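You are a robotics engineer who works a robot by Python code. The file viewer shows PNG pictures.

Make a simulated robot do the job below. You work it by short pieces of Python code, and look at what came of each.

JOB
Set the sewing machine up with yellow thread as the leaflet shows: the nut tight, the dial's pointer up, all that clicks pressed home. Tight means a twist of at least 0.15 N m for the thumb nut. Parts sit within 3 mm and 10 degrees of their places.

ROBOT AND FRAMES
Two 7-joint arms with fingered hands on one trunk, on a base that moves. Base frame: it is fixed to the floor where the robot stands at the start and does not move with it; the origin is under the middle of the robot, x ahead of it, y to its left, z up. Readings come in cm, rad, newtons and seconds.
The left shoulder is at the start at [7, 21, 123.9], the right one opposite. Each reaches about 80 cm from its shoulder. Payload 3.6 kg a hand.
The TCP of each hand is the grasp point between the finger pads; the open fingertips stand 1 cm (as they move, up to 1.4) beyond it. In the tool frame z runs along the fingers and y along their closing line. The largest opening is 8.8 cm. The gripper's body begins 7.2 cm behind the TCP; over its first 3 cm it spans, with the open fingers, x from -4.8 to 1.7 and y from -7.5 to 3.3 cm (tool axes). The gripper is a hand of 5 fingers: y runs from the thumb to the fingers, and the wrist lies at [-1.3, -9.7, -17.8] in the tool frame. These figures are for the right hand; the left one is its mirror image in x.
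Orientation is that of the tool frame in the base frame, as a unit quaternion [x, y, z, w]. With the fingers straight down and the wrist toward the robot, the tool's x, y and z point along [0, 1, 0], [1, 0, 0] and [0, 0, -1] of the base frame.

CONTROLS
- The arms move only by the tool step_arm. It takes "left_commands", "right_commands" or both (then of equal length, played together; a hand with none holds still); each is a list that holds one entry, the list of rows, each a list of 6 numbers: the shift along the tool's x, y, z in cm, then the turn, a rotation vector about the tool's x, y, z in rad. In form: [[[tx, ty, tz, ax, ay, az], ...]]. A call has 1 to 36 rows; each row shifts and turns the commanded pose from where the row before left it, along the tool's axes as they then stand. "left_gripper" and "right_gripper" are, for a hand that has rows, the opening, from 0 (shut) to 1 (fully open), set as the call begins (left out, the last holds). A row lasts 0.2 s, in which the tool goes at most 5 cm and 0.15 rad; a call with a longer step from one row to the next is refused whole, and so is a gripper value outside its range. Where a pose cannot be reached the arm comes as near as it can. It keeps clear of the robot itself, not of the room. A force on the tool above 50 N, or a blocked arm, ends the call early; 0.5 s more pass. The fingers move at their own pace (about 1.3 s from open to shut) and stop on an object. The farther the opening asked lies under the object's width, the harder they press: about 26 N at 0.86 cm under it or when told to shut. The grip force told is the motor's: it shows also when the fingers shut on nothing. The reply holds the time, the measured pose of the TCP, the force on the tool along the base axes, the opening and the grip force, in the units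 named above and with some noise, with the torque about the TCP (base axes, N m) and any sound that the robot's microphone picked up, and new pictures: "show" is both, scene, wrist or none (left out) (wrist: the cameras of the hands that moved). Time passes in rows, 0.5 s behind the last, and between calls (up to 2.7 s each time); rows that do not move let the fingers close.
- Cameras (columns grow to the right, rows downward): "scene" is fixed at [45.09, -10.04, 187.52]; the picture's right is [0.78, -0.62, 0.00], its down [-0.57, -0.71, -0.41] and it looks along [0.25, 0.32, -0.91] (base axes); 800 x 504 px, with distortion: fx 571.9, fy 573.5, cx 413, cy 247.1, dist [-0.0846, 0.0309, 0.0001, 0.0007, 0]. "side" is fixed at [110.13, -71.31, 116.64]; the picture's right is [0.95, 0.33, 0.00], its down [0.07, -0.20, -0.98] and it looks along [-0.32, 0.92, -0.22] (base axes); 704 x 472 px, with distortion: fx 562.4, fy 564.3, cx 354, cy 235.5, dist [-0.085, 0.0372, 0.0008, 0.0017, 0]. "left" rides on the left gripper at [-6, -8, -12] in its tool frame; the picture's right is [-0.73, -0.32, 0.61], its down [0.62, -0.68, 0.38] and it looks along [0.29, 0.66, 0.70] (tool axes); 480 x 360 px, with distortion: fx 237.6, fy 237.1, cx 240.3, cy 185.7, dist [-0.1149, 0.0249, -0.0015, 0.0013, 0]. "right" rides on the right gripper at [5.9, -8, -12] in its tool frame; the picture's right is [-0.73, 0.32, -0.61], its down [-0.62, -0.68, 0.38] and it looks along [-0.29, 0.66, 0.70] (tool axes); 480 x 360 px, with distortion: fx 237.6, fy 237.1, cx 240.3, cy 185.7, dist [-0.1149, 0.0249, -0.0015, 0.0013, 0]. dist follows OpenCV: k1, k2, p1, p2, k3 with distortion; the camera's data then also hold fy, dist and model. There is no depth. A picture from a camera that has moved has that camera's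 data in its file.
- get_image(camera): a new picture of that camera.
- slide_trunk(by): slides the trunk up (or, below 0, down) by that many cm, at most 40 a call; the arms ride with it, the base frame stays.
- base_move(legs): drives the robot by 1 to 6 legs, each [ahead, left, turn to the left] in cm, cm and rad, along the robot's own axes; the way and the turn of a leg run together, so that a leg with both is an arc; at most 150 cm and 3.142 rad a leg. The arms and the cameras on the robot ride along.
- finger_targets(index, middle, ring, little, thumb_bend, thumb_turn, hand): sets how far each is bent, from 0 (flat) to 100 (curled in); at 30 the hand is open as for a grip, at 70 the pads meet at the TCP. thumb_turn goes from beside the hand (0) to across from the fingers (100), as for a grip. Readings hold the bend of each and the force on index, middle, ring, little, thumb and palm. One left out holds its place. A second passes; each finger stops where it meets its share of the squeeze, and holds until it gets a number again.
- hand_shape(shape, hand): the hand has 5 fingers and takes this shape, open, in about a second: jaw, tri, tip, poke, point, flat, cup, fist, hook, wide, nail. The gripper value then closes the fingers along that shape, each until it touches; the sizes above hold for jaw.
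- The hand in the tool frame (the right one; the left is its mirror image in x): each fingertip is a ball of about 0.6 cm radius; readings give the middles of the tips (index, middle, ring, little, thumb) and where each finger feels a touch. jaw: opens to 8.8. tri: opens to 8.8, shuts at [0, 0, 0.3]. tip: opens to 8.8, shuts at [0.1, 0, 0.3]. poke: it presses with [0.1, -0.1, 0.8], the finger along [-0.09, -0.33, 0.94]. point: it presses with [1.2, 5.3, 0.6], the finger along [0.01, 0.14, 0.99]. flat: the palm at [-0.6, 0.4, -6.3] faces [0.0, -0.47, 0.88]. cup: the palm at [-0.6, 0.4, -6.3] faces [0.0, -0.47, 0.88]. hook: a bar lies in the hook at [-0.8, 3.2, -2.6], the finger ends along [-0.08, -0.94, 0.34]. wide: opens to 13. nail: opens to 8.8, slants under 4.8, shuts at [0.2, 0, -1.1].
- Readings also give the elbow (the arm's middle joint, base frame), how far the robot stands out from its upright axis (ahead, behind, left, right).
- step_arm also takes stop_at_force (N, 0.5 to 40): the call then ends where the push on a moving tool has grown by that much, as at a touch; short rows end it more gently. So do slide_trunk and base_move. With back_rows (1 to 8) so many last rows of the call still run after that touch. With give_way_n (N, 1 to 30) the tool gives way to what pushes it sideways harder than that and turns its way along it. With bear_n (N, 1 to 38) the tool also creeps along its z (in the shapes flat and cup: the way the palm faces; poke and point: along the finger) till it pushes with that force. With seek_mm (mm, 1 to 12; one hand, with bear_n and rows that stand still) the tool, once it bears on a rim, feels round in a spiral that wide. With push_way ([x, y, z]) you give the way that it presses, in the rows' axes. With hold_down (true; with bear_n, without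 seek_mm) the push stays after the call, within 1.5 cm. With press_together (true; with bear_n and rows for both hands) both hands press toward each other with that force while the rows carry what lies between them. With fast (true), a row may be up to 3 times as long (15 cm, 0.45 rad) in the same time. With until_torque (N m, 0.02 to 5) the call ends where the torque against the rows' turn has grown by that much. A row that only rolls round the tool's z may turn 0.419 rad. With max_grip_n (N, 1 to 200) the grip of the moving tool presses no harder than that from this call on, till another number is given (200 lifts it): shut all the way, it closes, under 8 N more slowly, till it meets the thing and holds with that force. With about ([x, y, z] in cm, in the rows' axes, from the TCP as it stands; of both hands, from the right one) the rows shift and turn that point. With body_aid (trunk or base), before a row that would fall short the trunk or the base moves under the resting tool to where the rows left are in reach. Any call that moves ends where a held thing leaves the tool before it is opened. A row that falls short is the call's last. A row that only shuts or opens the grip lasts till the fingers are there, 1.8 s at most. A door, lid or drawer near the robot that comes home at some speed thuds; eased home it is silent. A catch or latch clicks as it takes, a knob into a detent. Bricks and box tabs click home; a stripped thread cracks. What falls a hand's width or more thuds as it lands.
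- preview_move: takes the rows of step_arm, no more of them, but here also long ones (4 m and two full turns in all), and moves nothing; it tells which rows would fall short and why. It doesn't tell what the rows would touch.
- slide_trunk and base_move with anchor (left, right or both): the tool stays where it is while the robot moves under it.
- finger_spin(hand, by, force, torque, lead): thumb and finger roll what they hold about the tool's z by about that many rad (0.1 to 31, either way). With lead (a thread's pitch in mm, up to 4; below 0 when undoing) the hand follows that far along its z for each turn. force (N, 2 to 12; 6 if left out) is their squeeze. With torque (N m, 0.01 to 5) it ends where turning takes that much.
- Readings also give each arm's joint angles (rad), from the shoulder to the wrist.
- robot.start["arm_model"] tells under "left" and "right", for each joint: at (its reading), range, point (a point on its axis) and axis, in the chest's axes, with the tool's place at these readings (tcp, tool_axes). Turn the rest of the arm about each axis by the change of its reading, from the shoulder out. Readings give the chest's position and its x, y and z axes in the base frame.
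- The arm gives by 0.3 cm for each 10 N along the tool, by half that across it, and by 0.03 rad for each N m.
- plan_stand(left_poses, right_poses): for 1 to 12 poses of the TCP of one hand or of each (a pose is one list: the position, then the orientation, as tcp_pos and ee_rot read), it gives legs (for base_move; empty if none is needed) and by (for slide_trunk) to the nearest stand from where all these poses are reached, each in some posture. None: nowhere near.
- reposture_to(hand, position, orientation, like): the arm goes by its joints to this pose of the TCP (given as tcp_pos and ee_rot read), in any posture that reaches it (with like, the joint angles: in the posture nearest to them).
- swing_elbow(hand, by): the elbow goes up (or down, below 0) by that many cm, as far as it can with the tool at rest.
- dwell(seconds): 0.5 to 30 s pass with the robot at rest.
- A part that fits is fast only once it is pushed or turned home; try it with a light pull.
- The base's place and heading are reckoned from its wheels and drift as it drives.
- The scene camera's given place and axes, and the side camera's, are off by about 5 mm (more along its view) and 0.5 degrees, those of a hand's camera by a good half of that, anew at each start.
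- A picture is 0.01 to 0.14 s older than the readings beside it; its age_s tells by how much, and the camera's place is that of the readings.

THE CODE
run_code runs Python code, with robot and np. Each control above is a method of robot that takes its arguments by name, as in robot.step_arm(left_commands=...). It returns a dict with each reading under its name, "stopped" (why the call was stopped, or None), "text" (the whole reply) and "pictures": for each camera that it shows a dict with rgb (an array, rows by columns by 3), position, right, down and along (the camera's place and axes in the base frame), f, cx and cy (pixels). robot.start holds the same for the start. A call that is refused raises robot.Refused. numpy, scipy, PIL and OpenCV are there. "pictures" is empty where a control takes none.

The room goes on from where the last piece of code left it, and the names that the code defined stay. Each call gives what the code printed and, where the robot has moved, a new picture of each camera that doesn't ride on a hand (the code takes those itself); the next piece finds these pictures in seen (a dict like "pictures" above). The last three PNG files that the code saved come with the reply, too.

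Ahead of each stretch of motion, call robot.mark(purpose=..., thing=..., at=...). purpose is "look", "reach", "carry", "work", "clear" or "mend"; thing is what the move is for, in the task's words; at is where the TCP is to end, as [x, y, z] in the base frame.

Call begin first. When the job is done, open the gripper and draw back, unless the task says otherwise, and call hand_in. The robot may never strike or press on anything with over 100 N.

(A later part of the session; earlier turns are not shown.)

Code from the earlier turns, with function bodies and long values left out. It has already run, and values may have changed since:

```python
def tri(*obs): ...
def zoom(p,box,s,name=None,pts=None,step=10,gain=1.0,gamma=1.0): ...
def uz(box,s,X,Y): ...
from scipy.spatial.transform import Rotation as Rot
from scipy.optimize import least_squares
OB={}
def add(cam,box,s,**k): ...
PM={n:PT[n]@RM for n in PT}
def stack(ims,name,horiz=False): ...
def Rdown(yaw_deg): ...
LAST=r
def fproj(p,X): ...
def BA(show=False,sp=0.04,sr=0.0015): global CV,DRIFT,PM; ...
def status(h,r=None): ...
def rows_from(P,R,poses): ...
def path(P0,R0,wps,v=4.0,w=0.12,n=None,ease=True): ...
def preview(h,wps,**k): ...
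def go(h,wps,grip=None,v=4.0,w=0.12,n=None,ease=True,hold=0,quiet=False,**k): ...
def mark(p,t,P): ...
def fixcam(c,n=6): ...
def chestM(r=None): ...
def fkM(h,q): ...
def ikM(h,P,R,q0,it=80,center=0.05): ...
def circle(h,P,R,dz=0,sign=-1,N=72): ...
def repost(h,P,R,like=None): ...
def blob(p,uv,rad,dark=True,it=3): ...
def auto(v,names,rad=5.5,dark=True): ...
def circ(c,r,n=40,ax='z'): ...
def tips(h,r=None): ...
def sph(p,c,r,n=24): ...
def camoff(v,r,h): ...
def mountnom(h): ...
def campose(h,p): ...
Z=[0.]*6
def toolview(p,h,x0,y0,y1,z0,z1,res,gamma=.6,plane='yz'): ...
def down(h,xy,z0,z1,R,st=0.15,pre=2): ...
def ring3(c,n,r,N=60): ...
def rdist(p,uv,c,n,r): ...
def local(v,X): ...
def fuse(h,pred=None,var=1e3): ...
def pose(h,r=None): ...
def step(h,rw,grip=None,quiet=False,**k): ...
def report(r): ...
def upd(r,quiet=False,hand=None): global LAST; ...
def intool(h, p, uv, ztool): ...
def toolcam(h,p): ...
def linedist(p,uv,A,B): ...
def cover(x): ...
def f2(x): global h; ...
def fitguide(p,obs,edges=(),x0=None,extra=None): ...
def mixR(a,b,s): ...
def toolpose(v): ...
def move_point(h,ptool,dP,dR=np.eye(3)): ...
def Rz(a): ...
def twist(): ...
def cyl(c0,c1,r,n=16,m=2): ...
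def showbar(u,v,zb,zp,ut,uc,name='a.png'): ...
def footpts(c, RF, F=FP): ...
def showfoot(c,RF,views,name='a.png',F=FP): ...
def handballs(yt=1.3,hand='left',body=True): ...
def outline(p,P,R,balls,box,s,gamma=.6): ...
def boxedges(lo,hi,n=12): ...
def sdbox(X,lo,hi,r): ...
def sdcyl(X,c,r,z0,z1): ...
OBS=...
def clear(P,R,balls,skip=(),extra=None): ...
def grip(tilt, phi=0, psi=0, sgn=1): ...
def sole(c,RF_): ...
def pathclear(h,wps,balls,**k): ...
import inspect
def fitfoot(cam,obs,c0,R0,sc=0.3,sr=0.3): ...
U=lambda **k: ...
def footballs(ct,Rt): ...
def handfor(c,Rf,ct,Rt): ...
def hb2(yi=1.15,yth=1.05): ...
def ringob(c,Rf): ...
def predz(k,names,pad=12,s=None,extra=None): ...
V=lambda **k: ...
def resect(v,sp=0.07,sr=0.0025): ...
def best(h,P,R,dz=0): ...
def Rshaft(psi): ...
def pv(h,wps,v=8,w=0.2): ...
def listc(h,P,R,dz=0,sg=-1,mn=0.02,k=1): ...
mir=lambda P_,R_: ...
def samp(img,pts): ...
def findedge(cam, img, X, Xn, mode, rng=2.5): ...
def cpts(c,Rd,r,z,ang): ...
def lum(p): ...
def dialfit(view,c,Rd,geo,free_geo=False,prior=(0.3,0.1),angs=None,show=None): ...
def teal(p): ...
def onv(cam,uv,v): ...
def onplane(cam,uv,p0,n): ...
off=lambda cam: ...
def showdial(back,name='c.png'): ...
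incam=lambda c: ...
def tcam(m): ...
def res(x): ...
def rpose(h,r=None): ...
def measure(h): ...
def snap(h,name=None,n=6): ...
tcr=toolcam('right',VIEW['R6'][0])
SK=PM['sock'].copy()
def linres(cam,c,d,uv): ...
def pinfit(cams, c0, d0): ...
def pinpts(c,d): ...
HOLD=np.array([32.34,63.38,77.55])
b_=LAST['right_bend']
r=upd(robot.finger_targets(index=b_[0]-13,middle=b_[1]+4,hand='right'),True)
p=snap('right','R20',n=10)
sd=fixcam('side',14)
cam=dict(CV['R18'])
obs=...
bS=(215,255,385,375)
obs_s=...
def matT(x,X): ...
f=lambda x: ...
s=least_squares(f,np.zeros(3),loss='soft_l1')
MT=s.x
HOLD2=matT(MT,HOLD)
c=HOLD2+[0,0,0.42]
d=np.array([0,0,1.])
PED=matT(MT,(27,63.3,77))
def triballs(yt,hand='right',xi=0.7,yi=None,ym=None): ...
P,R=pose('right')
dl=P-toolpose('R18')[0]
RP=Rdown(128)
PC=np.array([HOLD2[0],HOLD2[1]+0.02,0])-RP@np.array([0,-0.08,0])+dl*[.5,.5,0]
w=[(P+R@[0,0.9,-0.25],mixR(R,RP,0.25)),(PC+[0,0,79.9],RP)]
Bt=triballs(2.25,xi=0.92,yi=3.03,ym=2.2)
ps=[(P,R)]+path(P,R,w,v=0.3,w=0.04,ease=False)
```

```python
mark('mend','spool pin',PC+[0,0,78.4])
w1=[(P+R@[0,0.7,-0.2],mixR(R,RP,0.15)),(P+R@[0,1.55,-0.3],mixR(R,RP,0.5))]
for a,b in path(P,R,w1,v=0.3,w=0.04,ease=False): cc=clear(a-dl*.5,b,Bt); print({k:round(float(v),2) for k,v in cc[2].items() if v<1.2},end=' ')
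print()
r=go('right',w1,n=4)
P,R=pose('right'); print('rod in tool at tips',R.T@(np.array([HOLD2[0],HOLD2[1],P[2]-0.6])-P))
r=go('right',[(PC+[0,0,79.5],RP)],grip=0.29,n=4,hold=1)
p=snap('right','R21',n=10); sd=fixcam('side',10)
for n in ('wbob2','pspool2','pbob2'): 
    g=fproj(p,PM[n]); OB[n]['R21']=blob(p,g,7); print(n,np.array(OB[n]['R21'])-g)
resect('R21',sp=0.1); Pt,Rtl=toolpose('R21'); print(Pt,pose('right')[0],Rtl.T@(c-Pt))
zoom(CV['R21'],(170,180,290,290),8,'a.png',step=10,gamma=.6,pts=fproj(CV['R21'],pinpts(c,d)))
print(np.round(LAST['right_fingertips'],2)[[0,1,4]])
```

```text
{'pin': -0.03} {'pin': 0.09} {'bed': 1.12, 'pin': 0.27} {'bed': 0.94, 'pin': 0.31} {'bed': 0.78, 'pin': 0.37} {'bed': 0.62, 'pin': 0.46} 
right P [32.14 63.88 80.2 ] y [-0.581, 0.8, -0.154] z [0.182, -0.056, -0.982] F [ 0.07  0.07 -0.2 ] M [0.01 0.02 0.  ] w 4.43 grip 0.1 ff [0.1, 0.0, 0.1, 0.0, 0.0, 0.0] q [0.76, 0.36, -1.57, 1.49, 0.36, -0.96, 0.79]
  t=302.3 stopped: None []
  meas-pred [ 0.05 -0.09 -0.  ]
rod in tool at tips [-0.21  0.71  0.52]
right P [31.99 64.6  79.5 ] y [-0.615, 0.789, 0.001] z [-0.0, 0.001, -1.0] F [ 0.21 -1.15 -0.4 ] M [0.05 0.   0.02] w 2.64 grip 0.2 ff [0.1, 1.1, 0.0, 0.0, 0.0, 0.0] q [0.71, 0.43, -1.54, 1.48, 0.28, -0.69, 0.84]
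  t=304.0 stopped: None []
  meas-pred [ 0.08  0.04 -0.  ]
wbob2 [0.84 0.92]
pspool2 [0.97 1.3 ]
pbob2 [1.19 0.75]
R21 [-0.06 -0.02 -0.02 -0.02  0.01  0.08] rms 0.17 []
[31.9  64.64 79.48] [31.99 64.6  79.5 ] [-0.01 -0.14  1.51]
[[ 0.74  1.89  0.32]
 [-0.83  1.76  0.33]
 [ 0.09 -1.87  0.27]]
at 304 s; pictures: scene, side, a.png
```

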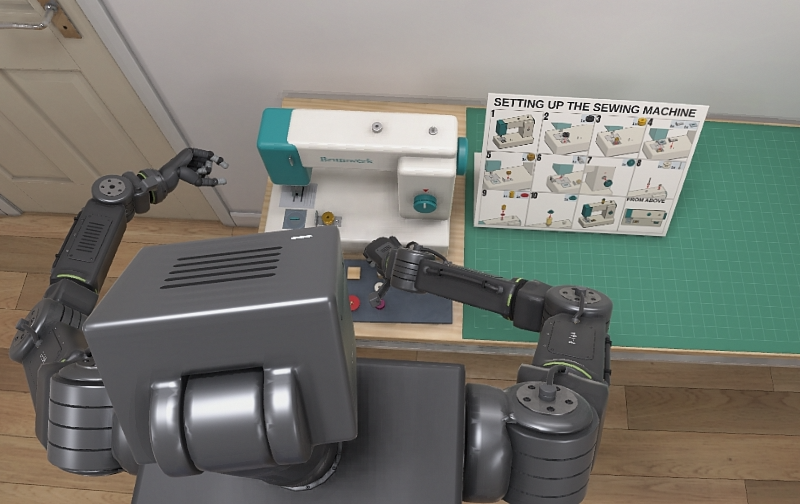

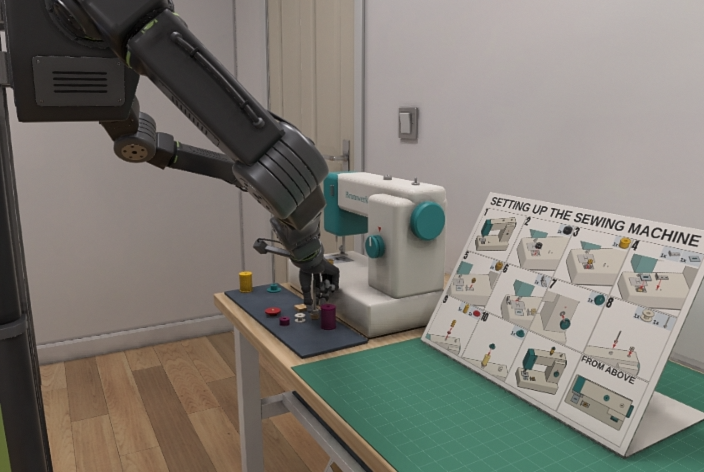

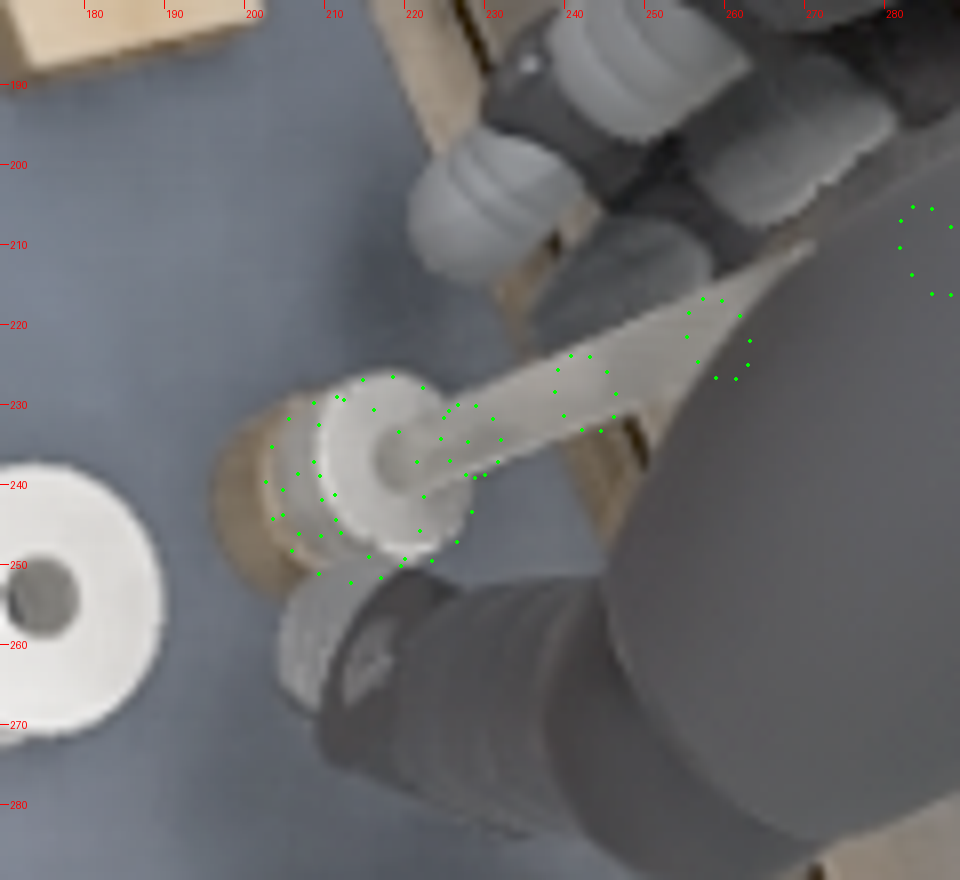

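```python
print([l for l in LAST['text'].split('\n') if 'right_touch' in l])
P,R=pose('right'); dl=P-Pt
RP2=Rot.from_euler('x',2.0,degrees=True).as_matrix()@Rdown(134)
print('top of the hand leans to',-RP2[:,2])
PG=np.array([HOLD2[0]-0.03,HOLD2[1]+0.03,78.08])-RP2@np.array([0,0.0,0.27])+dl*0.7
for pp,rr,yt in ((P,R,1.85),(PG,RP2,1.65)): cc=clear(pp-dl,rr,triballs(yt)); print({k:round(float(v),2) for k,v in cc[2].items() if v<1.2})
ps=[(PG+[0,0,z],mixR(R,RP2,s_)) for z,s_ in ((0.95,0.5),(0.7,1),(0.5,1),(0.35,1),(0.22,1),(0.1,1),(0,1))]
mark('mend','spool pin',PG)
r=step('right',rows_from(P,R,ps),grip=0.25,stop_at_force=2)
print([l for l in LAST['text'].split('\n') if 'right_touch' in l])
p=snap('right','R22',n=10)
for n in ('wbob2','pspool2','pbob2'): 
    g=fproj(p,PM[n]); OB[n]['R22']=blob(p,g,7); print(n,np.array(OB[n]['R22'])-g)
resect('R22',sp=0.1); Pt,Rtl=toolpose('R22'); print(Pt,pose('right')[0],Rtl.T@(c-Pt))
zoom(CV['R22'],(170,180,290,290),8,'a.png',step=10,gamma=.6,pts=fproj(CV['R22'],pinpts(c,d)))
```

```text
['right_touch: [-, [-1.2, 4.61, -2.74], -, -, -]']
top of the hand leans to [-0.   -0.03  1.  ]
{'bed': 0.35, 'pin': 0.43, 'wbob': 0.91}
{'bed': 0.4, 'mat': 0.55, 'pin': -0.1, 'wbob': 0.52}
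right P [31.98 64.57 78.37] y [-0.695, 0.719, 0.025] z [-0.001, 0.034, -0.999] F [ 0.35 -0.09  0.2 ] M [0.   0.01 0.  ] w 2.3 grip 0.0 ff [0.0, 0.0, 0.1, 0.0, 0.1, 0.1] q [0.72, 0.42, -1.58, 1.42, 0.3, -0.58, 0.75]
  t=305.7 stopped: None []
  meas-pred [-0.11  0.1   0.02]
[]
wbob2 [ 0.85 -1.49]
pspool2 [ 1.17 -0.77]
pbob2 [ 1.43 -2.48]
R22 [ 0.06 -0.04 -0.07 -0.04 -0.07  0.12] rms 0.34 []
[31.92 64.65 78.32] [31.98 64.57 78.37] [ 0.04 -0.14  0.34]
at 306 s; pictures: scene, side, a.png
```

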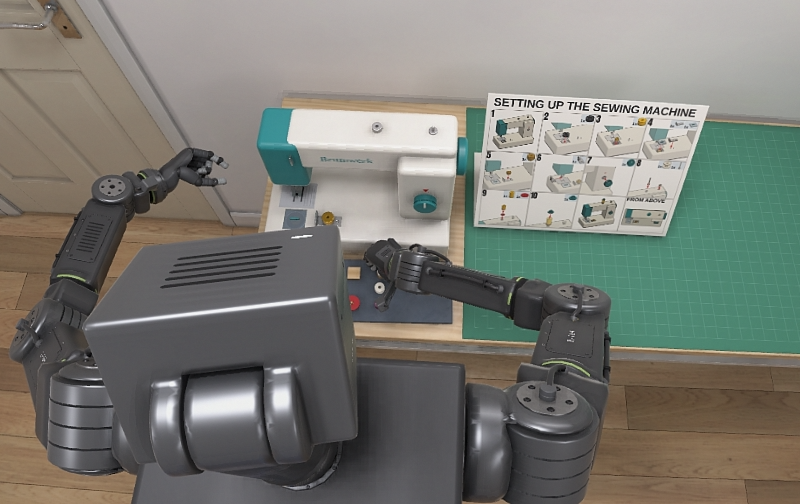

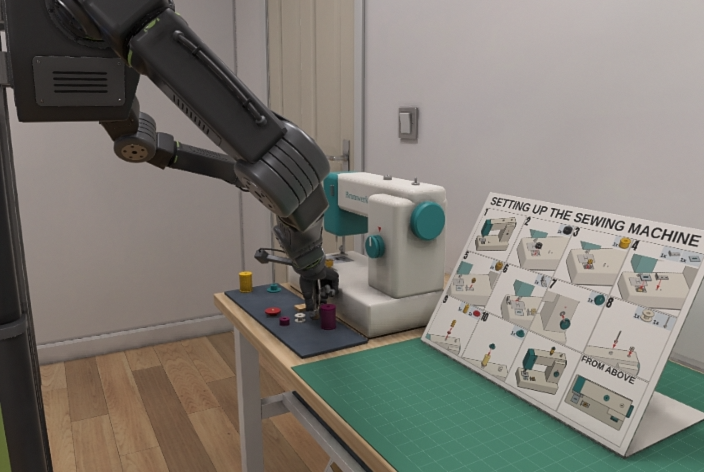

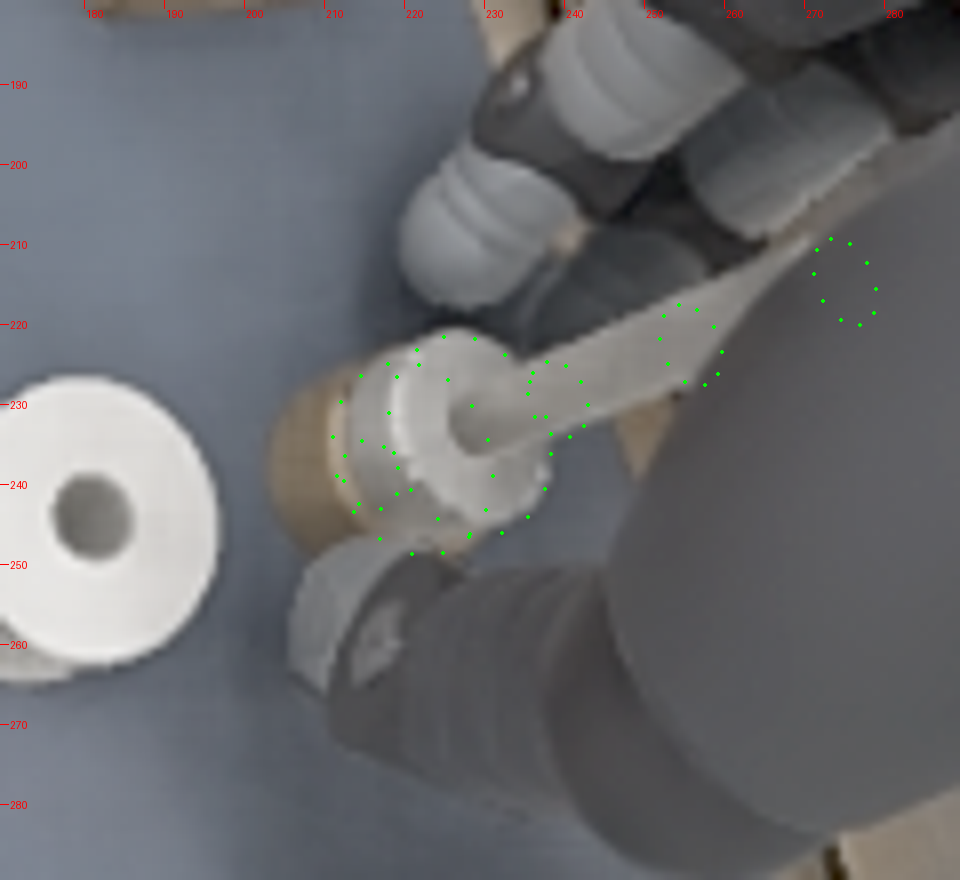

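```python
r=step('right',[Z],grip=0,max_grip_n=8)
print(np.round(LAST['right_fingertips'],2)[[0,1,4]],[l for l in LAST['text'].split('\n') if 'right_touch' in l])
p=snap('right','R23',n=10)
cam=dict(CV['R22']); cam['rgb']=p['rgb']
zoom(cam,(170,180,290,290),8,'a.png',step=10,gamma=.6,pts=fproj(cam,pinpts(c,d)))
```

```text
right P [31.95 64.59 78.39] y [-0.695, 0.719, 0.026] z [-0.002, 0.034, -0.999] F [-0.66  1.95  1.  ] M [ 0.01  0.01 -0.02] w 1.01 grip 5.4 ff [3.3, 3.1, 0.0, 0.1, 4.0, 0.0] q [0.72, 0.42, -1.58, 1.42, 0.29, -0.58, 0.76]
  t=307.0 stopped: None []
  meas-pred [-0.08  0.04  0.04]
[[ 0.82  0.9   0.32]
 [-0.7   0.76  0.36]
 [ 0.04 -1.38  0.17]] ['right_touch: [[0.5, 0.54, 0.35], [-0.48, 0.59, 0.55], -, -, [-0.05, -0.88, 0.2]]']
at 307 s; pictures: scene, side, a.png
```

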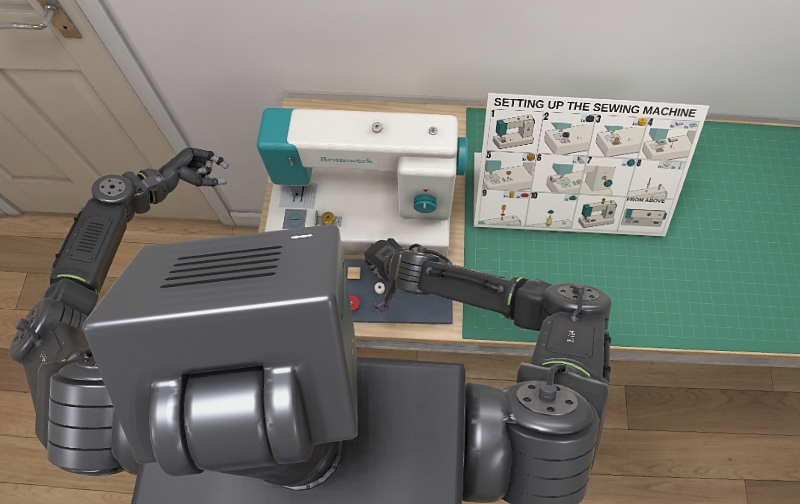

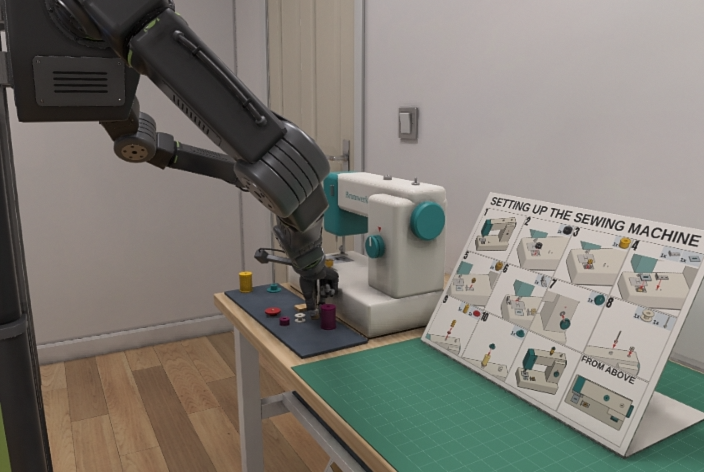

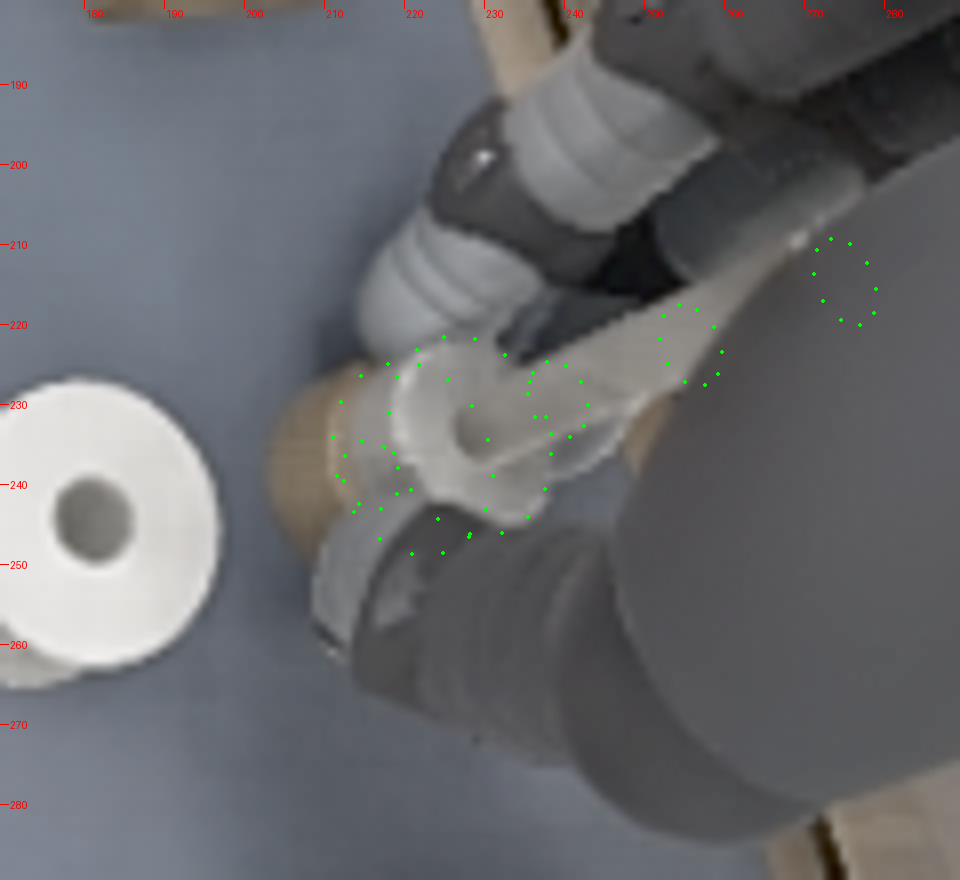

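```python
P,R=pose('right')
mark('carry','spool pin',P+[0,0,2.2])
ps=[(P+np.array(a),R) for a in [(0,0,0.2),(0,0,0.5),(0,0,0.9),(0,-0.1,1.4),(0,-0.3,1.9),(0,-0.4,2.3)]]
r=step('right',rows_from(P,R,ps),stop_at_force=4)
print(np.round(LAST['right_fingertips'],2)[[0,1,4]],[l for l in LAST['text'].split('\n') if 'right_touch' in l])
p=snap('right','R24',n=10); sd=fixcam('side',10)
pc_t=Rtl.T@(c-Pt); pd_t=Rtl.T@d
P,R=pose('right')
stack([zoom(p,(190,190,290,280),8,step=10,gamma=.6,pts=fproj(tcr,pinpts(pc_t,pd_t))),zoom(sd,(295,270,335,325),13.1,step=10,gamma=.8,gain=1.2,pts=fproj(sd,pinpts(P+R@pc_t,R@pd_t)))],'a.png',True)
```

```text
right P [31.97 64.18 80.69] y [-0.695, 0.719, 0.026] z [-0.002, 0.034, -0.999] F [ 0.34  0.97 -0.8 ] M [ 0.01 -0.    0.  ] w 0.79 grip 8.5 ff [5.0, 2.3, 0.0, 0.0, 6.6, 0.1] q [0.74, 0.46, -1.57, 1.53, 0.31, -0.65, 0.76]
  t=308.9 stopped: None []
  meas-pred [ 0.06 -0.01 -0.  ]
[[ 0.7   0.82  0.47]
 [-0.81  0.79  0.36]
 [-0.09 -1.27  0.25]] ['right_touch: [[0.5, 0.51, 0.4], [-0.5, 0.49, 0.31], -, -, [-0.04, -0.96, 0.29]]']
at 309 s; pictures: scene, side, a.png
```

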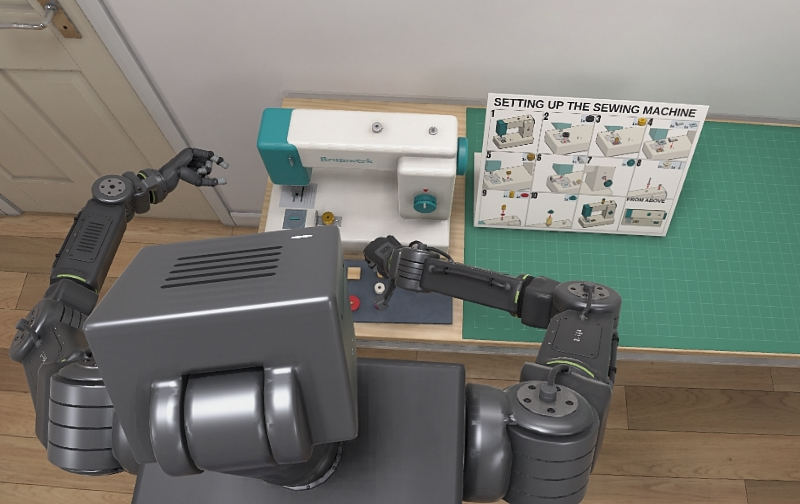

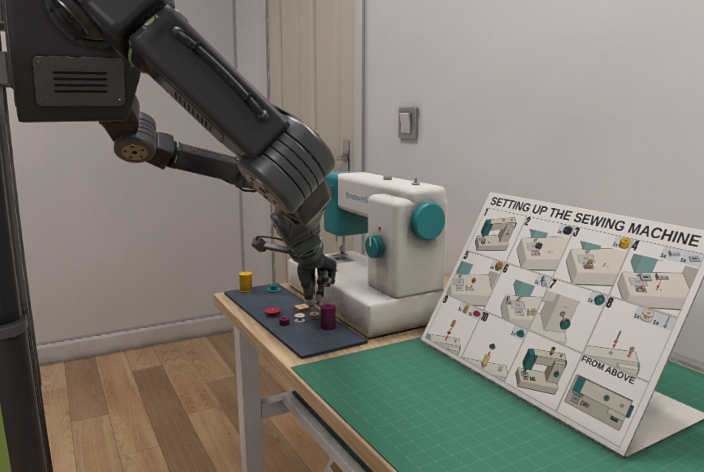

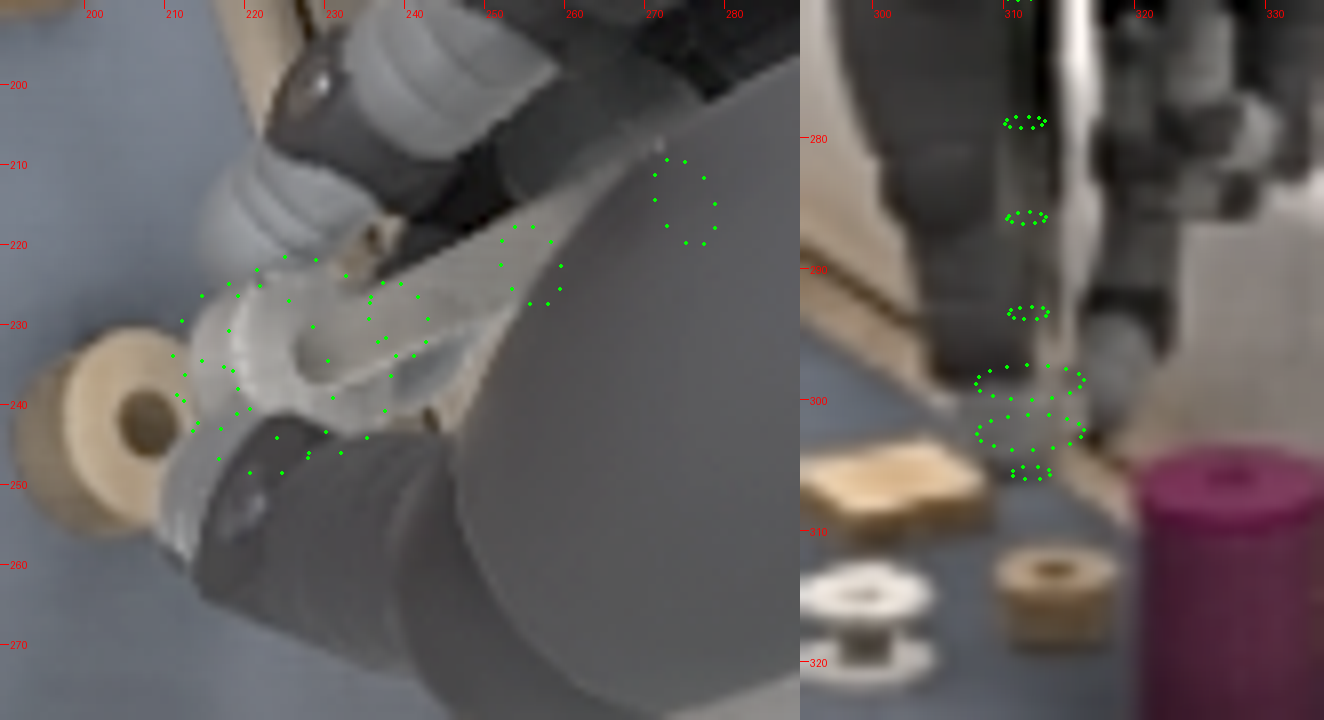

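```python
P,R=pose('right'); RT=Rot.from_euler('x',2.0,degrees=True).as_matrix()@Rdown(130)
Hs=SK+[0,0,3.2]
w=[(P+[0,-0.2,4],R),((31.8,66,96),RT),((31.4,71,105.5),RT),(Hs+[0,-3.5,0.6],RT),(Hs,RT)]
Bp=np.r_[triballs(1.0),np.array([[0,0,1.1,0.35]])]
ps=path(P,R,w,v=1,w=0.06,ease=False); cl=[(round(float(clear(a,b,Bp,skip=('mat','pin'))[0]),1),clear(a,b,Bp,skip=('mat','pin'))[1]) for a,b in ps]; print(cl[::3])
t=pv('right',w+[(Hs-[0,0,2.8],RT)],3.2,0.1); print(t)
if t[1].startswith('every') and min(cl)[0]>0.7:
    mark('carry','spool pin',Hs)
    r=go('right',w,v=3.2,hold=1)
    p=snap('right','R25',n=10)
    zoom(p,(0,0,480,360),2.5,'a.png',step=20,pts=fproj(p,np.array([SK,PM['tri'],PM['wFL'],PM['wFR'],PM['npFR']])))
    sd=fixcam('side',10); P,R=pose('right')
    stack([zoom(p,(180,190,290,280),8,step=10,gamma=.9,pts=np.r_[fproj(tcr,pinpts(pc_t,pd_t)),fproj(p,circ(SK,0.8,16))]),zoom(sd,(365,135,410,190),13.1,step=10,gamma=.8,pts=fproj(sd,pinpts(P+R@pc_t,R@pd_t)))],'b.png',True)
    print(np.round(LAST['right_fingertips'],2)[[0,1,4]]); print([l for l in r['text'].split('\n') if 'right_touch' in l])
```

```text
[(1.9, 'bed'), (3.3, 'bed'), (5.1, 'bed'), (5.9, 'col'), (5.3, 'col'), (5.0, 'col'), (4.7, 'col'), (5.3, 'col'), (5.7, 'col'), (4.9, 'arm'), (3.8, 'arm'), (3.1, 'arm'), (2.8, 'arm')]
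(15, 'every row is in reach')
right P [ 30.93  82.06 107.23] y [-0.645, 0.763, 0.028] z [0.001, 0.037, -0.999] F [-0.41  0.17 -0.3 ] M [ 0.    0.   -0.02] w 0.73 grip 8.0 ff [5.6, 2.7, 0.1, 0.0, 6.6, 0.1] q [1.28, 0.35, -1.33, 1.35, 1.05, -1.0, 0.31]
  t=312.2 stopped: None []
  meas-pred [-0.08  0.07 -0.21]
[[ 0.69  0.7   0.41]
 [-0.7   0.83  0.29]
 [-0.09 -1.27  0.25]]
['right_touch: [[0.61, 0.47, 0.35], [-0.48, 0.51, 0.28], -, -, [-0.07, -0.88, 0.26]]']
at 312 s; pictures: scene, side, a.png, b.png
```

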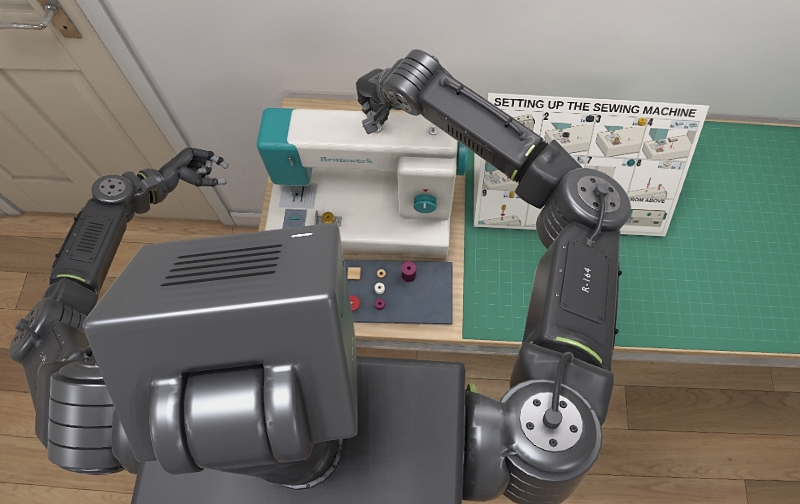

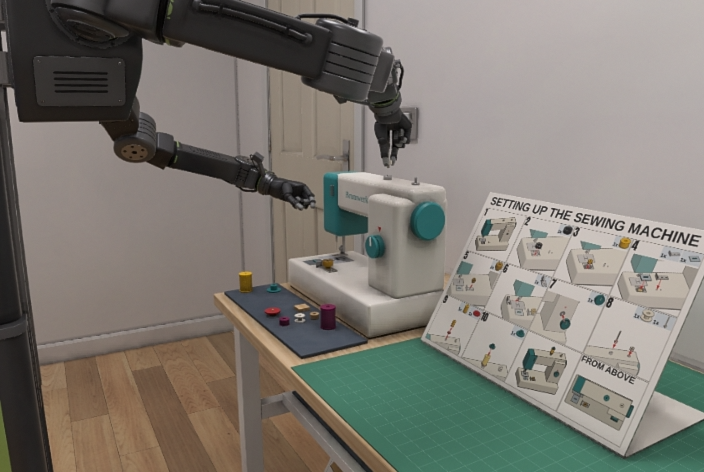

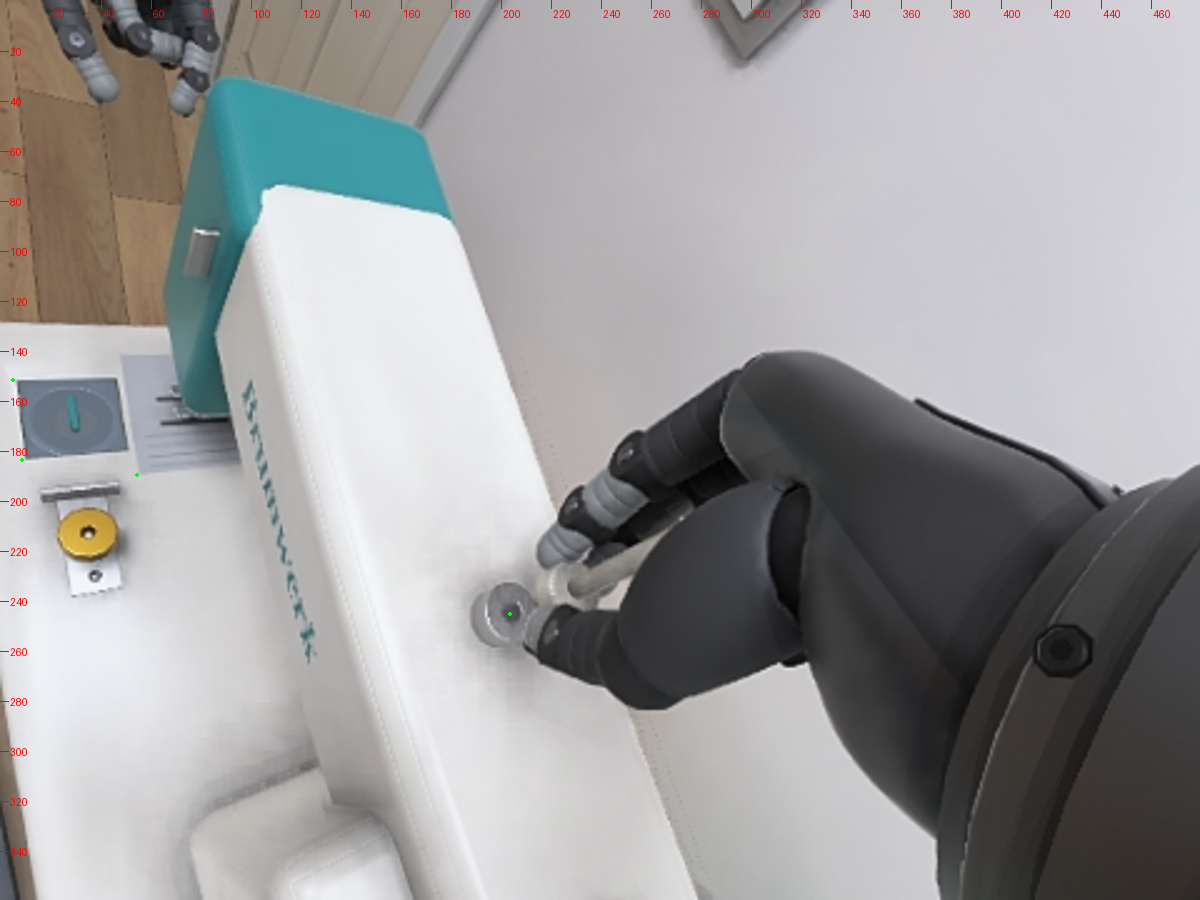

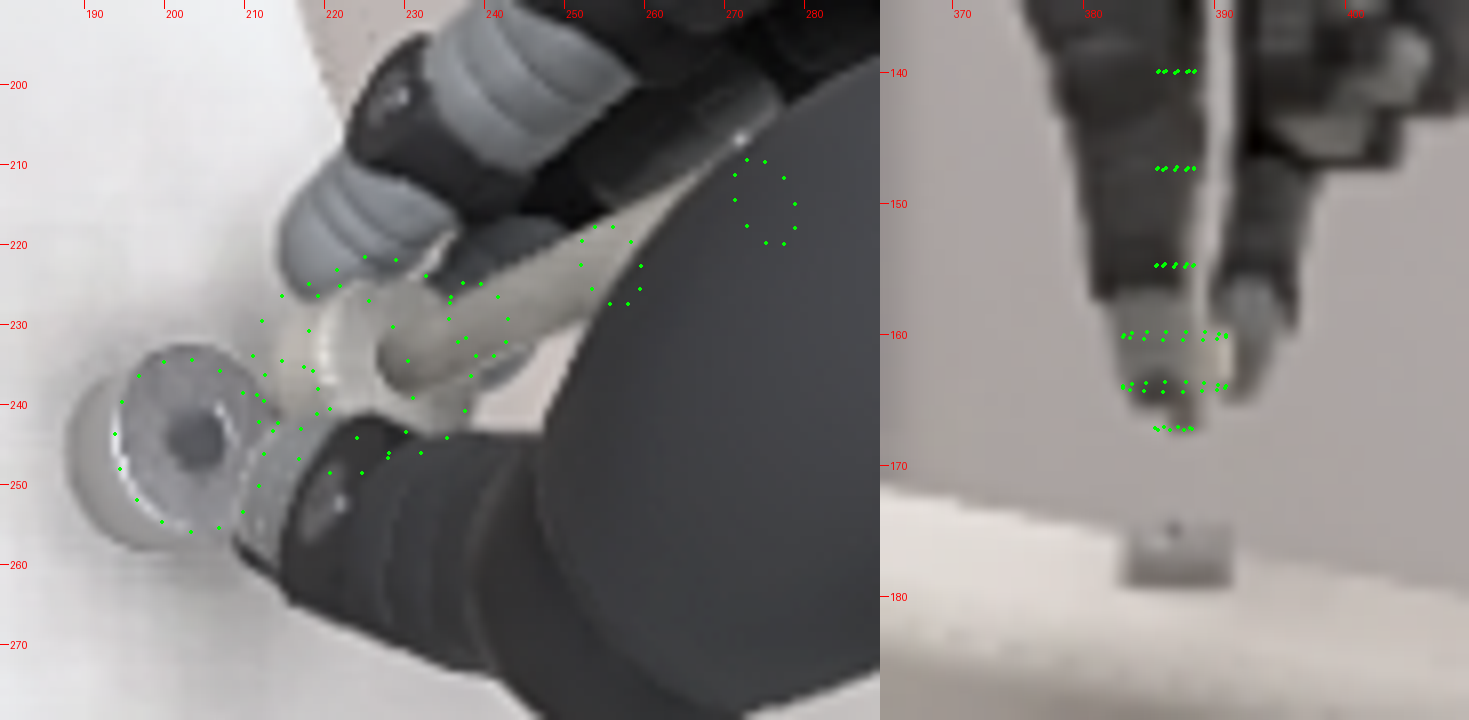

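```python
bh=(180,190,290,280); bs=(365,135,410,190)
b0=(0,135,70,200); zoom(p,b0,12,'a.png',step=10,pts=fproj(p,np.array([PM[n] for n in ('wFL','wFR','wBL','wBR','npFR','npFL','sFL','sFR')])))
stack([zoom(p,(185,205,275,270),11,step=10,gamma=1.2),zoom(sd,(375,140,400,185),15.9,step=5,gamma=.7)],'b.png',True)
```

```text
at 312 s; pictures: a.png, b.png
```

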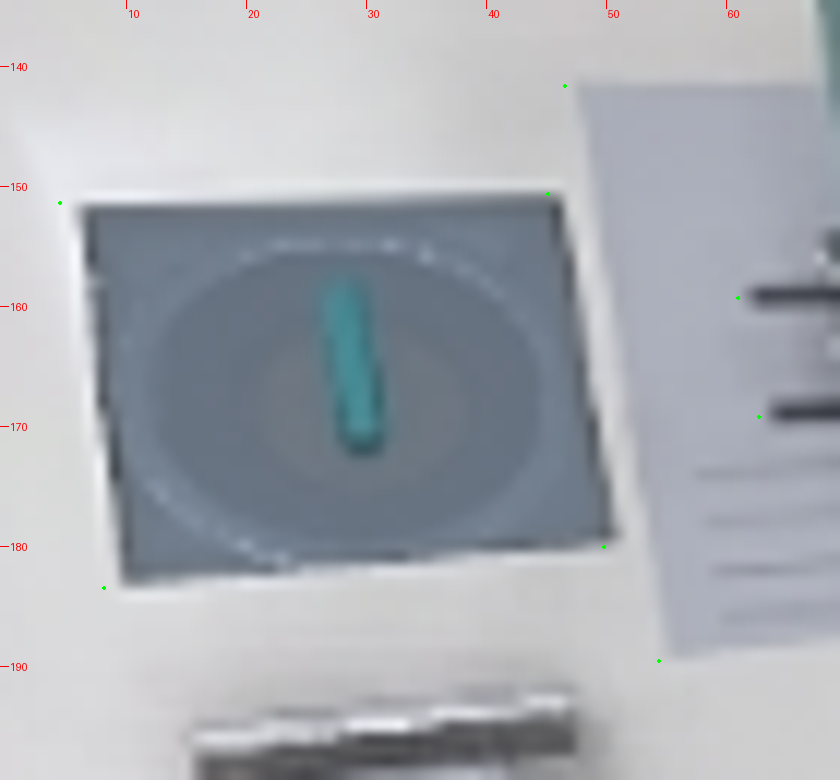

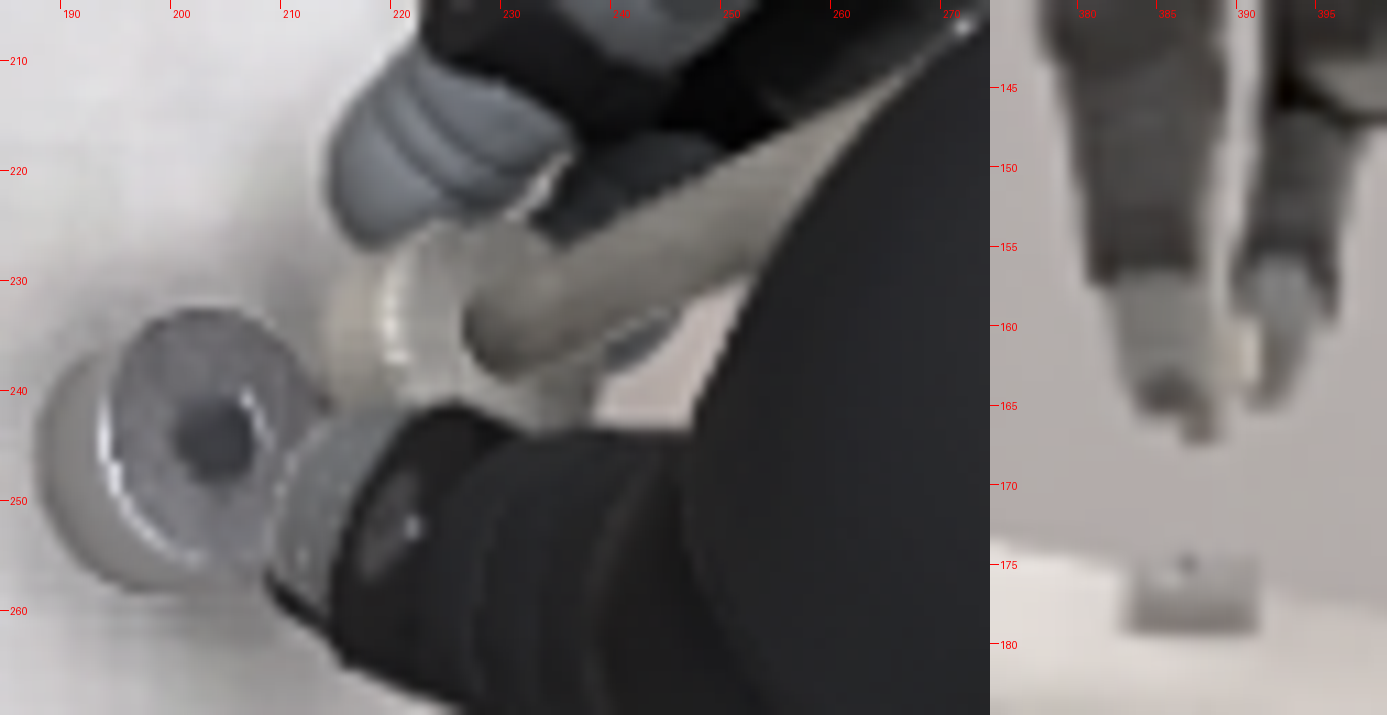

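```python
bh=(185,205,275,270); bs=(375,140,400,185)
add('R25',b0,12,wFL=(79,204),wFR=(124,586),wBL=(561,194),wBR=(620,540),npFL=(577,85),npFR=(672,659),sFL=(750,295),sFR=(770,411))
add('R25',bh,11,sock=(212,438))
resect('R25',sp=0.1); Pt,Rtl=toolpose('R25'); print(Pt,pose('right')[0])
SKm,e=tri((CV['R25'],OB['sock']['R25']),(sd,uz(bs,15.9,199,566))); print('socket',SKm,e,SK)
c,d=pinfit([(sd,[(-1.05,uz(bs,15.9,210,438))],[],0.3),
            (CV['R25'],[(0.41,uz(bh,11,510,328))],[uz(bh,11,565,303),uz(bh,11,730,223)],0.4),
            (tcr,[],[],1)],Pt+Rtl@pc_t,Rtl@pd_t)
print('collar',c,'dir',d,'in tool',Rtl.T@(c-Pt),Rtl.T@d,'stub',c-1.05*d)
stack([zoom(CV['R25'],bh,11,step=10,gamma=1.2,pts=fproj(CV['R25'],np.r_[pinpts(c,d),circ(SKm,0.82,16)])),zoom(sd,bs,15.9,step=5,gamma=.7,pts=fproj(sd,np.r_[pinpts(c,d),circ(SKm,0.82,16)]))],'b.png',True)
```

```text
R25 [ 0.04 -0.05  0.07 -0.13 -0.01  0.02] rms 0.16 []
[ 30.89  82.06 107.3 ] [ 30.93  82.06 107.23]
socket [ 30.99  81.99 104.21] [array([-0.1, -0. ]), array([ 0., -0.])] [ 31.    82.   104.22]
res [-0.  -0.   0.   0.1 -0.2  0. ] sd [0.03 0.05 0.06 0.02 0.07]
collar [ 31.06  82.11 106.92] dir [-0.05  0.05  1.  ] in tool [-0.14 -0.08  0.38] [-0.02  0.1  -1.  ] stub [ 31.11  82.05 105.87]
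at 312 s; pictures: b.png
```

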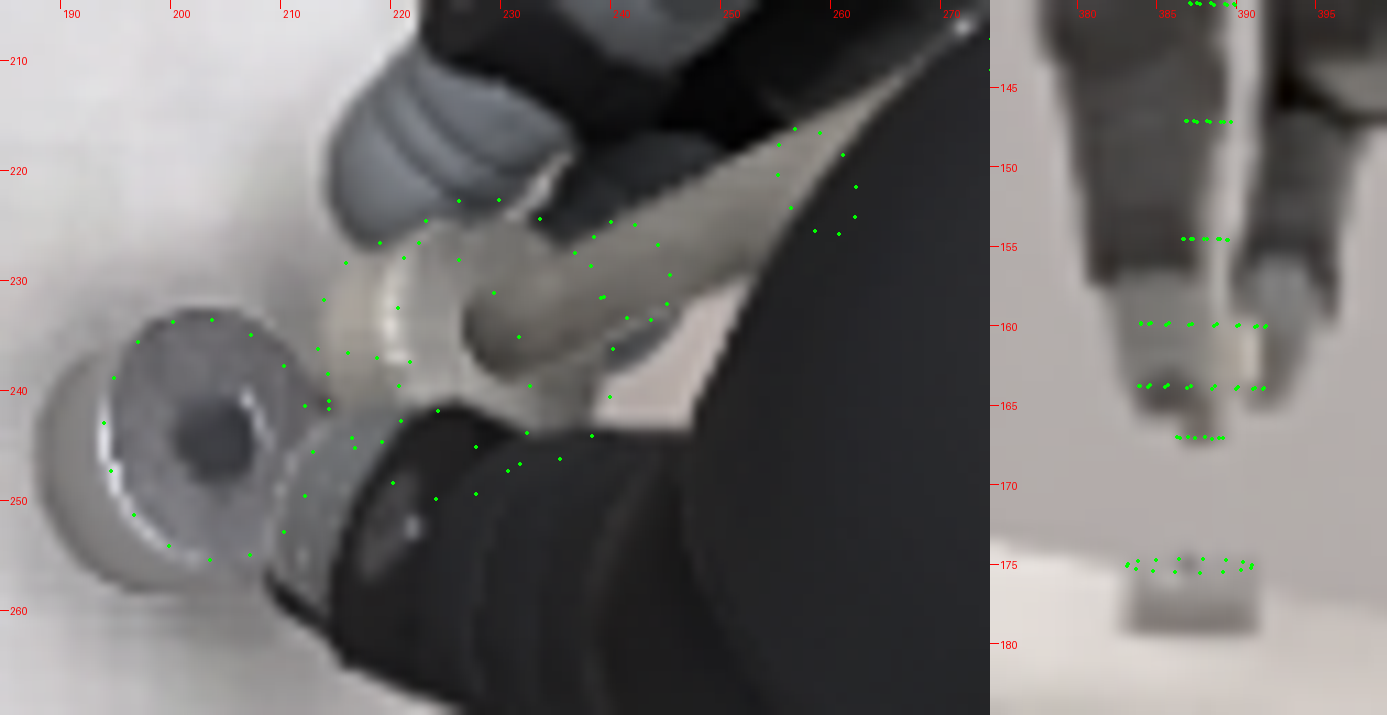

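```python
pc_t=Rtl.T@(c-Pt); pd_t=Rtl.T@d; stub_t=pc_t-1.05*pd_t
d_=np.array([-0.05,0.035,1]); dR=Rot.align_vectors([[0,0,1]],[d_/np.linalg.norm(d_)])[0].as_matrix()
Pn,Rn=move_point('right',stub_t,SKm+[0,0,0.45]-(c-1.05*d),dR)
rows=down('right',Pn[:2],Pn[2],Pn[2]-1.55,Rn,st=0.14,pre=3)
mark('work','spool pin',Pn-[0,0,1.1])
r=step('right',rows,stop_at_force=2.5)
print('sunk below the hover',Pn[2]-pose('right')[0][2],'(1.1 is seated)')
p=snap('right','R26',n=8); sd=fixcam('side',10)
c=SKm+[0,0,0.41]; d=np.array([0,0,1.])
stack([zoom(p,bh,11,step=10,gamma=1.2,pts=fproj(p,pinpts(c,d))),zoom(sd,(375,140,400,185),15.9,step=5,gamma=.7,pts=fproj(sd,pinpts(c,d)))],'b.png',True)
```

```text
right P [ 30.86  81.92 105.76] y [-0.643, 0.762, 0.084] z [-0.05, 0.067, -0.996] F [-0.07 -0.07  0.8 ] M [0.   0.03 0.01] w 0.69 grip 8.1 ff [5.8, 2.7, 0.0, 0.0, 6.7, 0.1] q [1.22, 0.37, -1.32, 1.38, 1.01, -0.92, 0.33]
  t=314.6 stopped: stopped in row 9 (right hand): the force on the tool changed by as much as was asked; the commanded pose now lies on the row's line, as far along as the tool got []
  meas-pred [-0.03 -0.03  1.29]
sunk below the hover 0.2601868518647166 (1.1 is seated)
at 315 s; pictures: scene, side, b.png
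```

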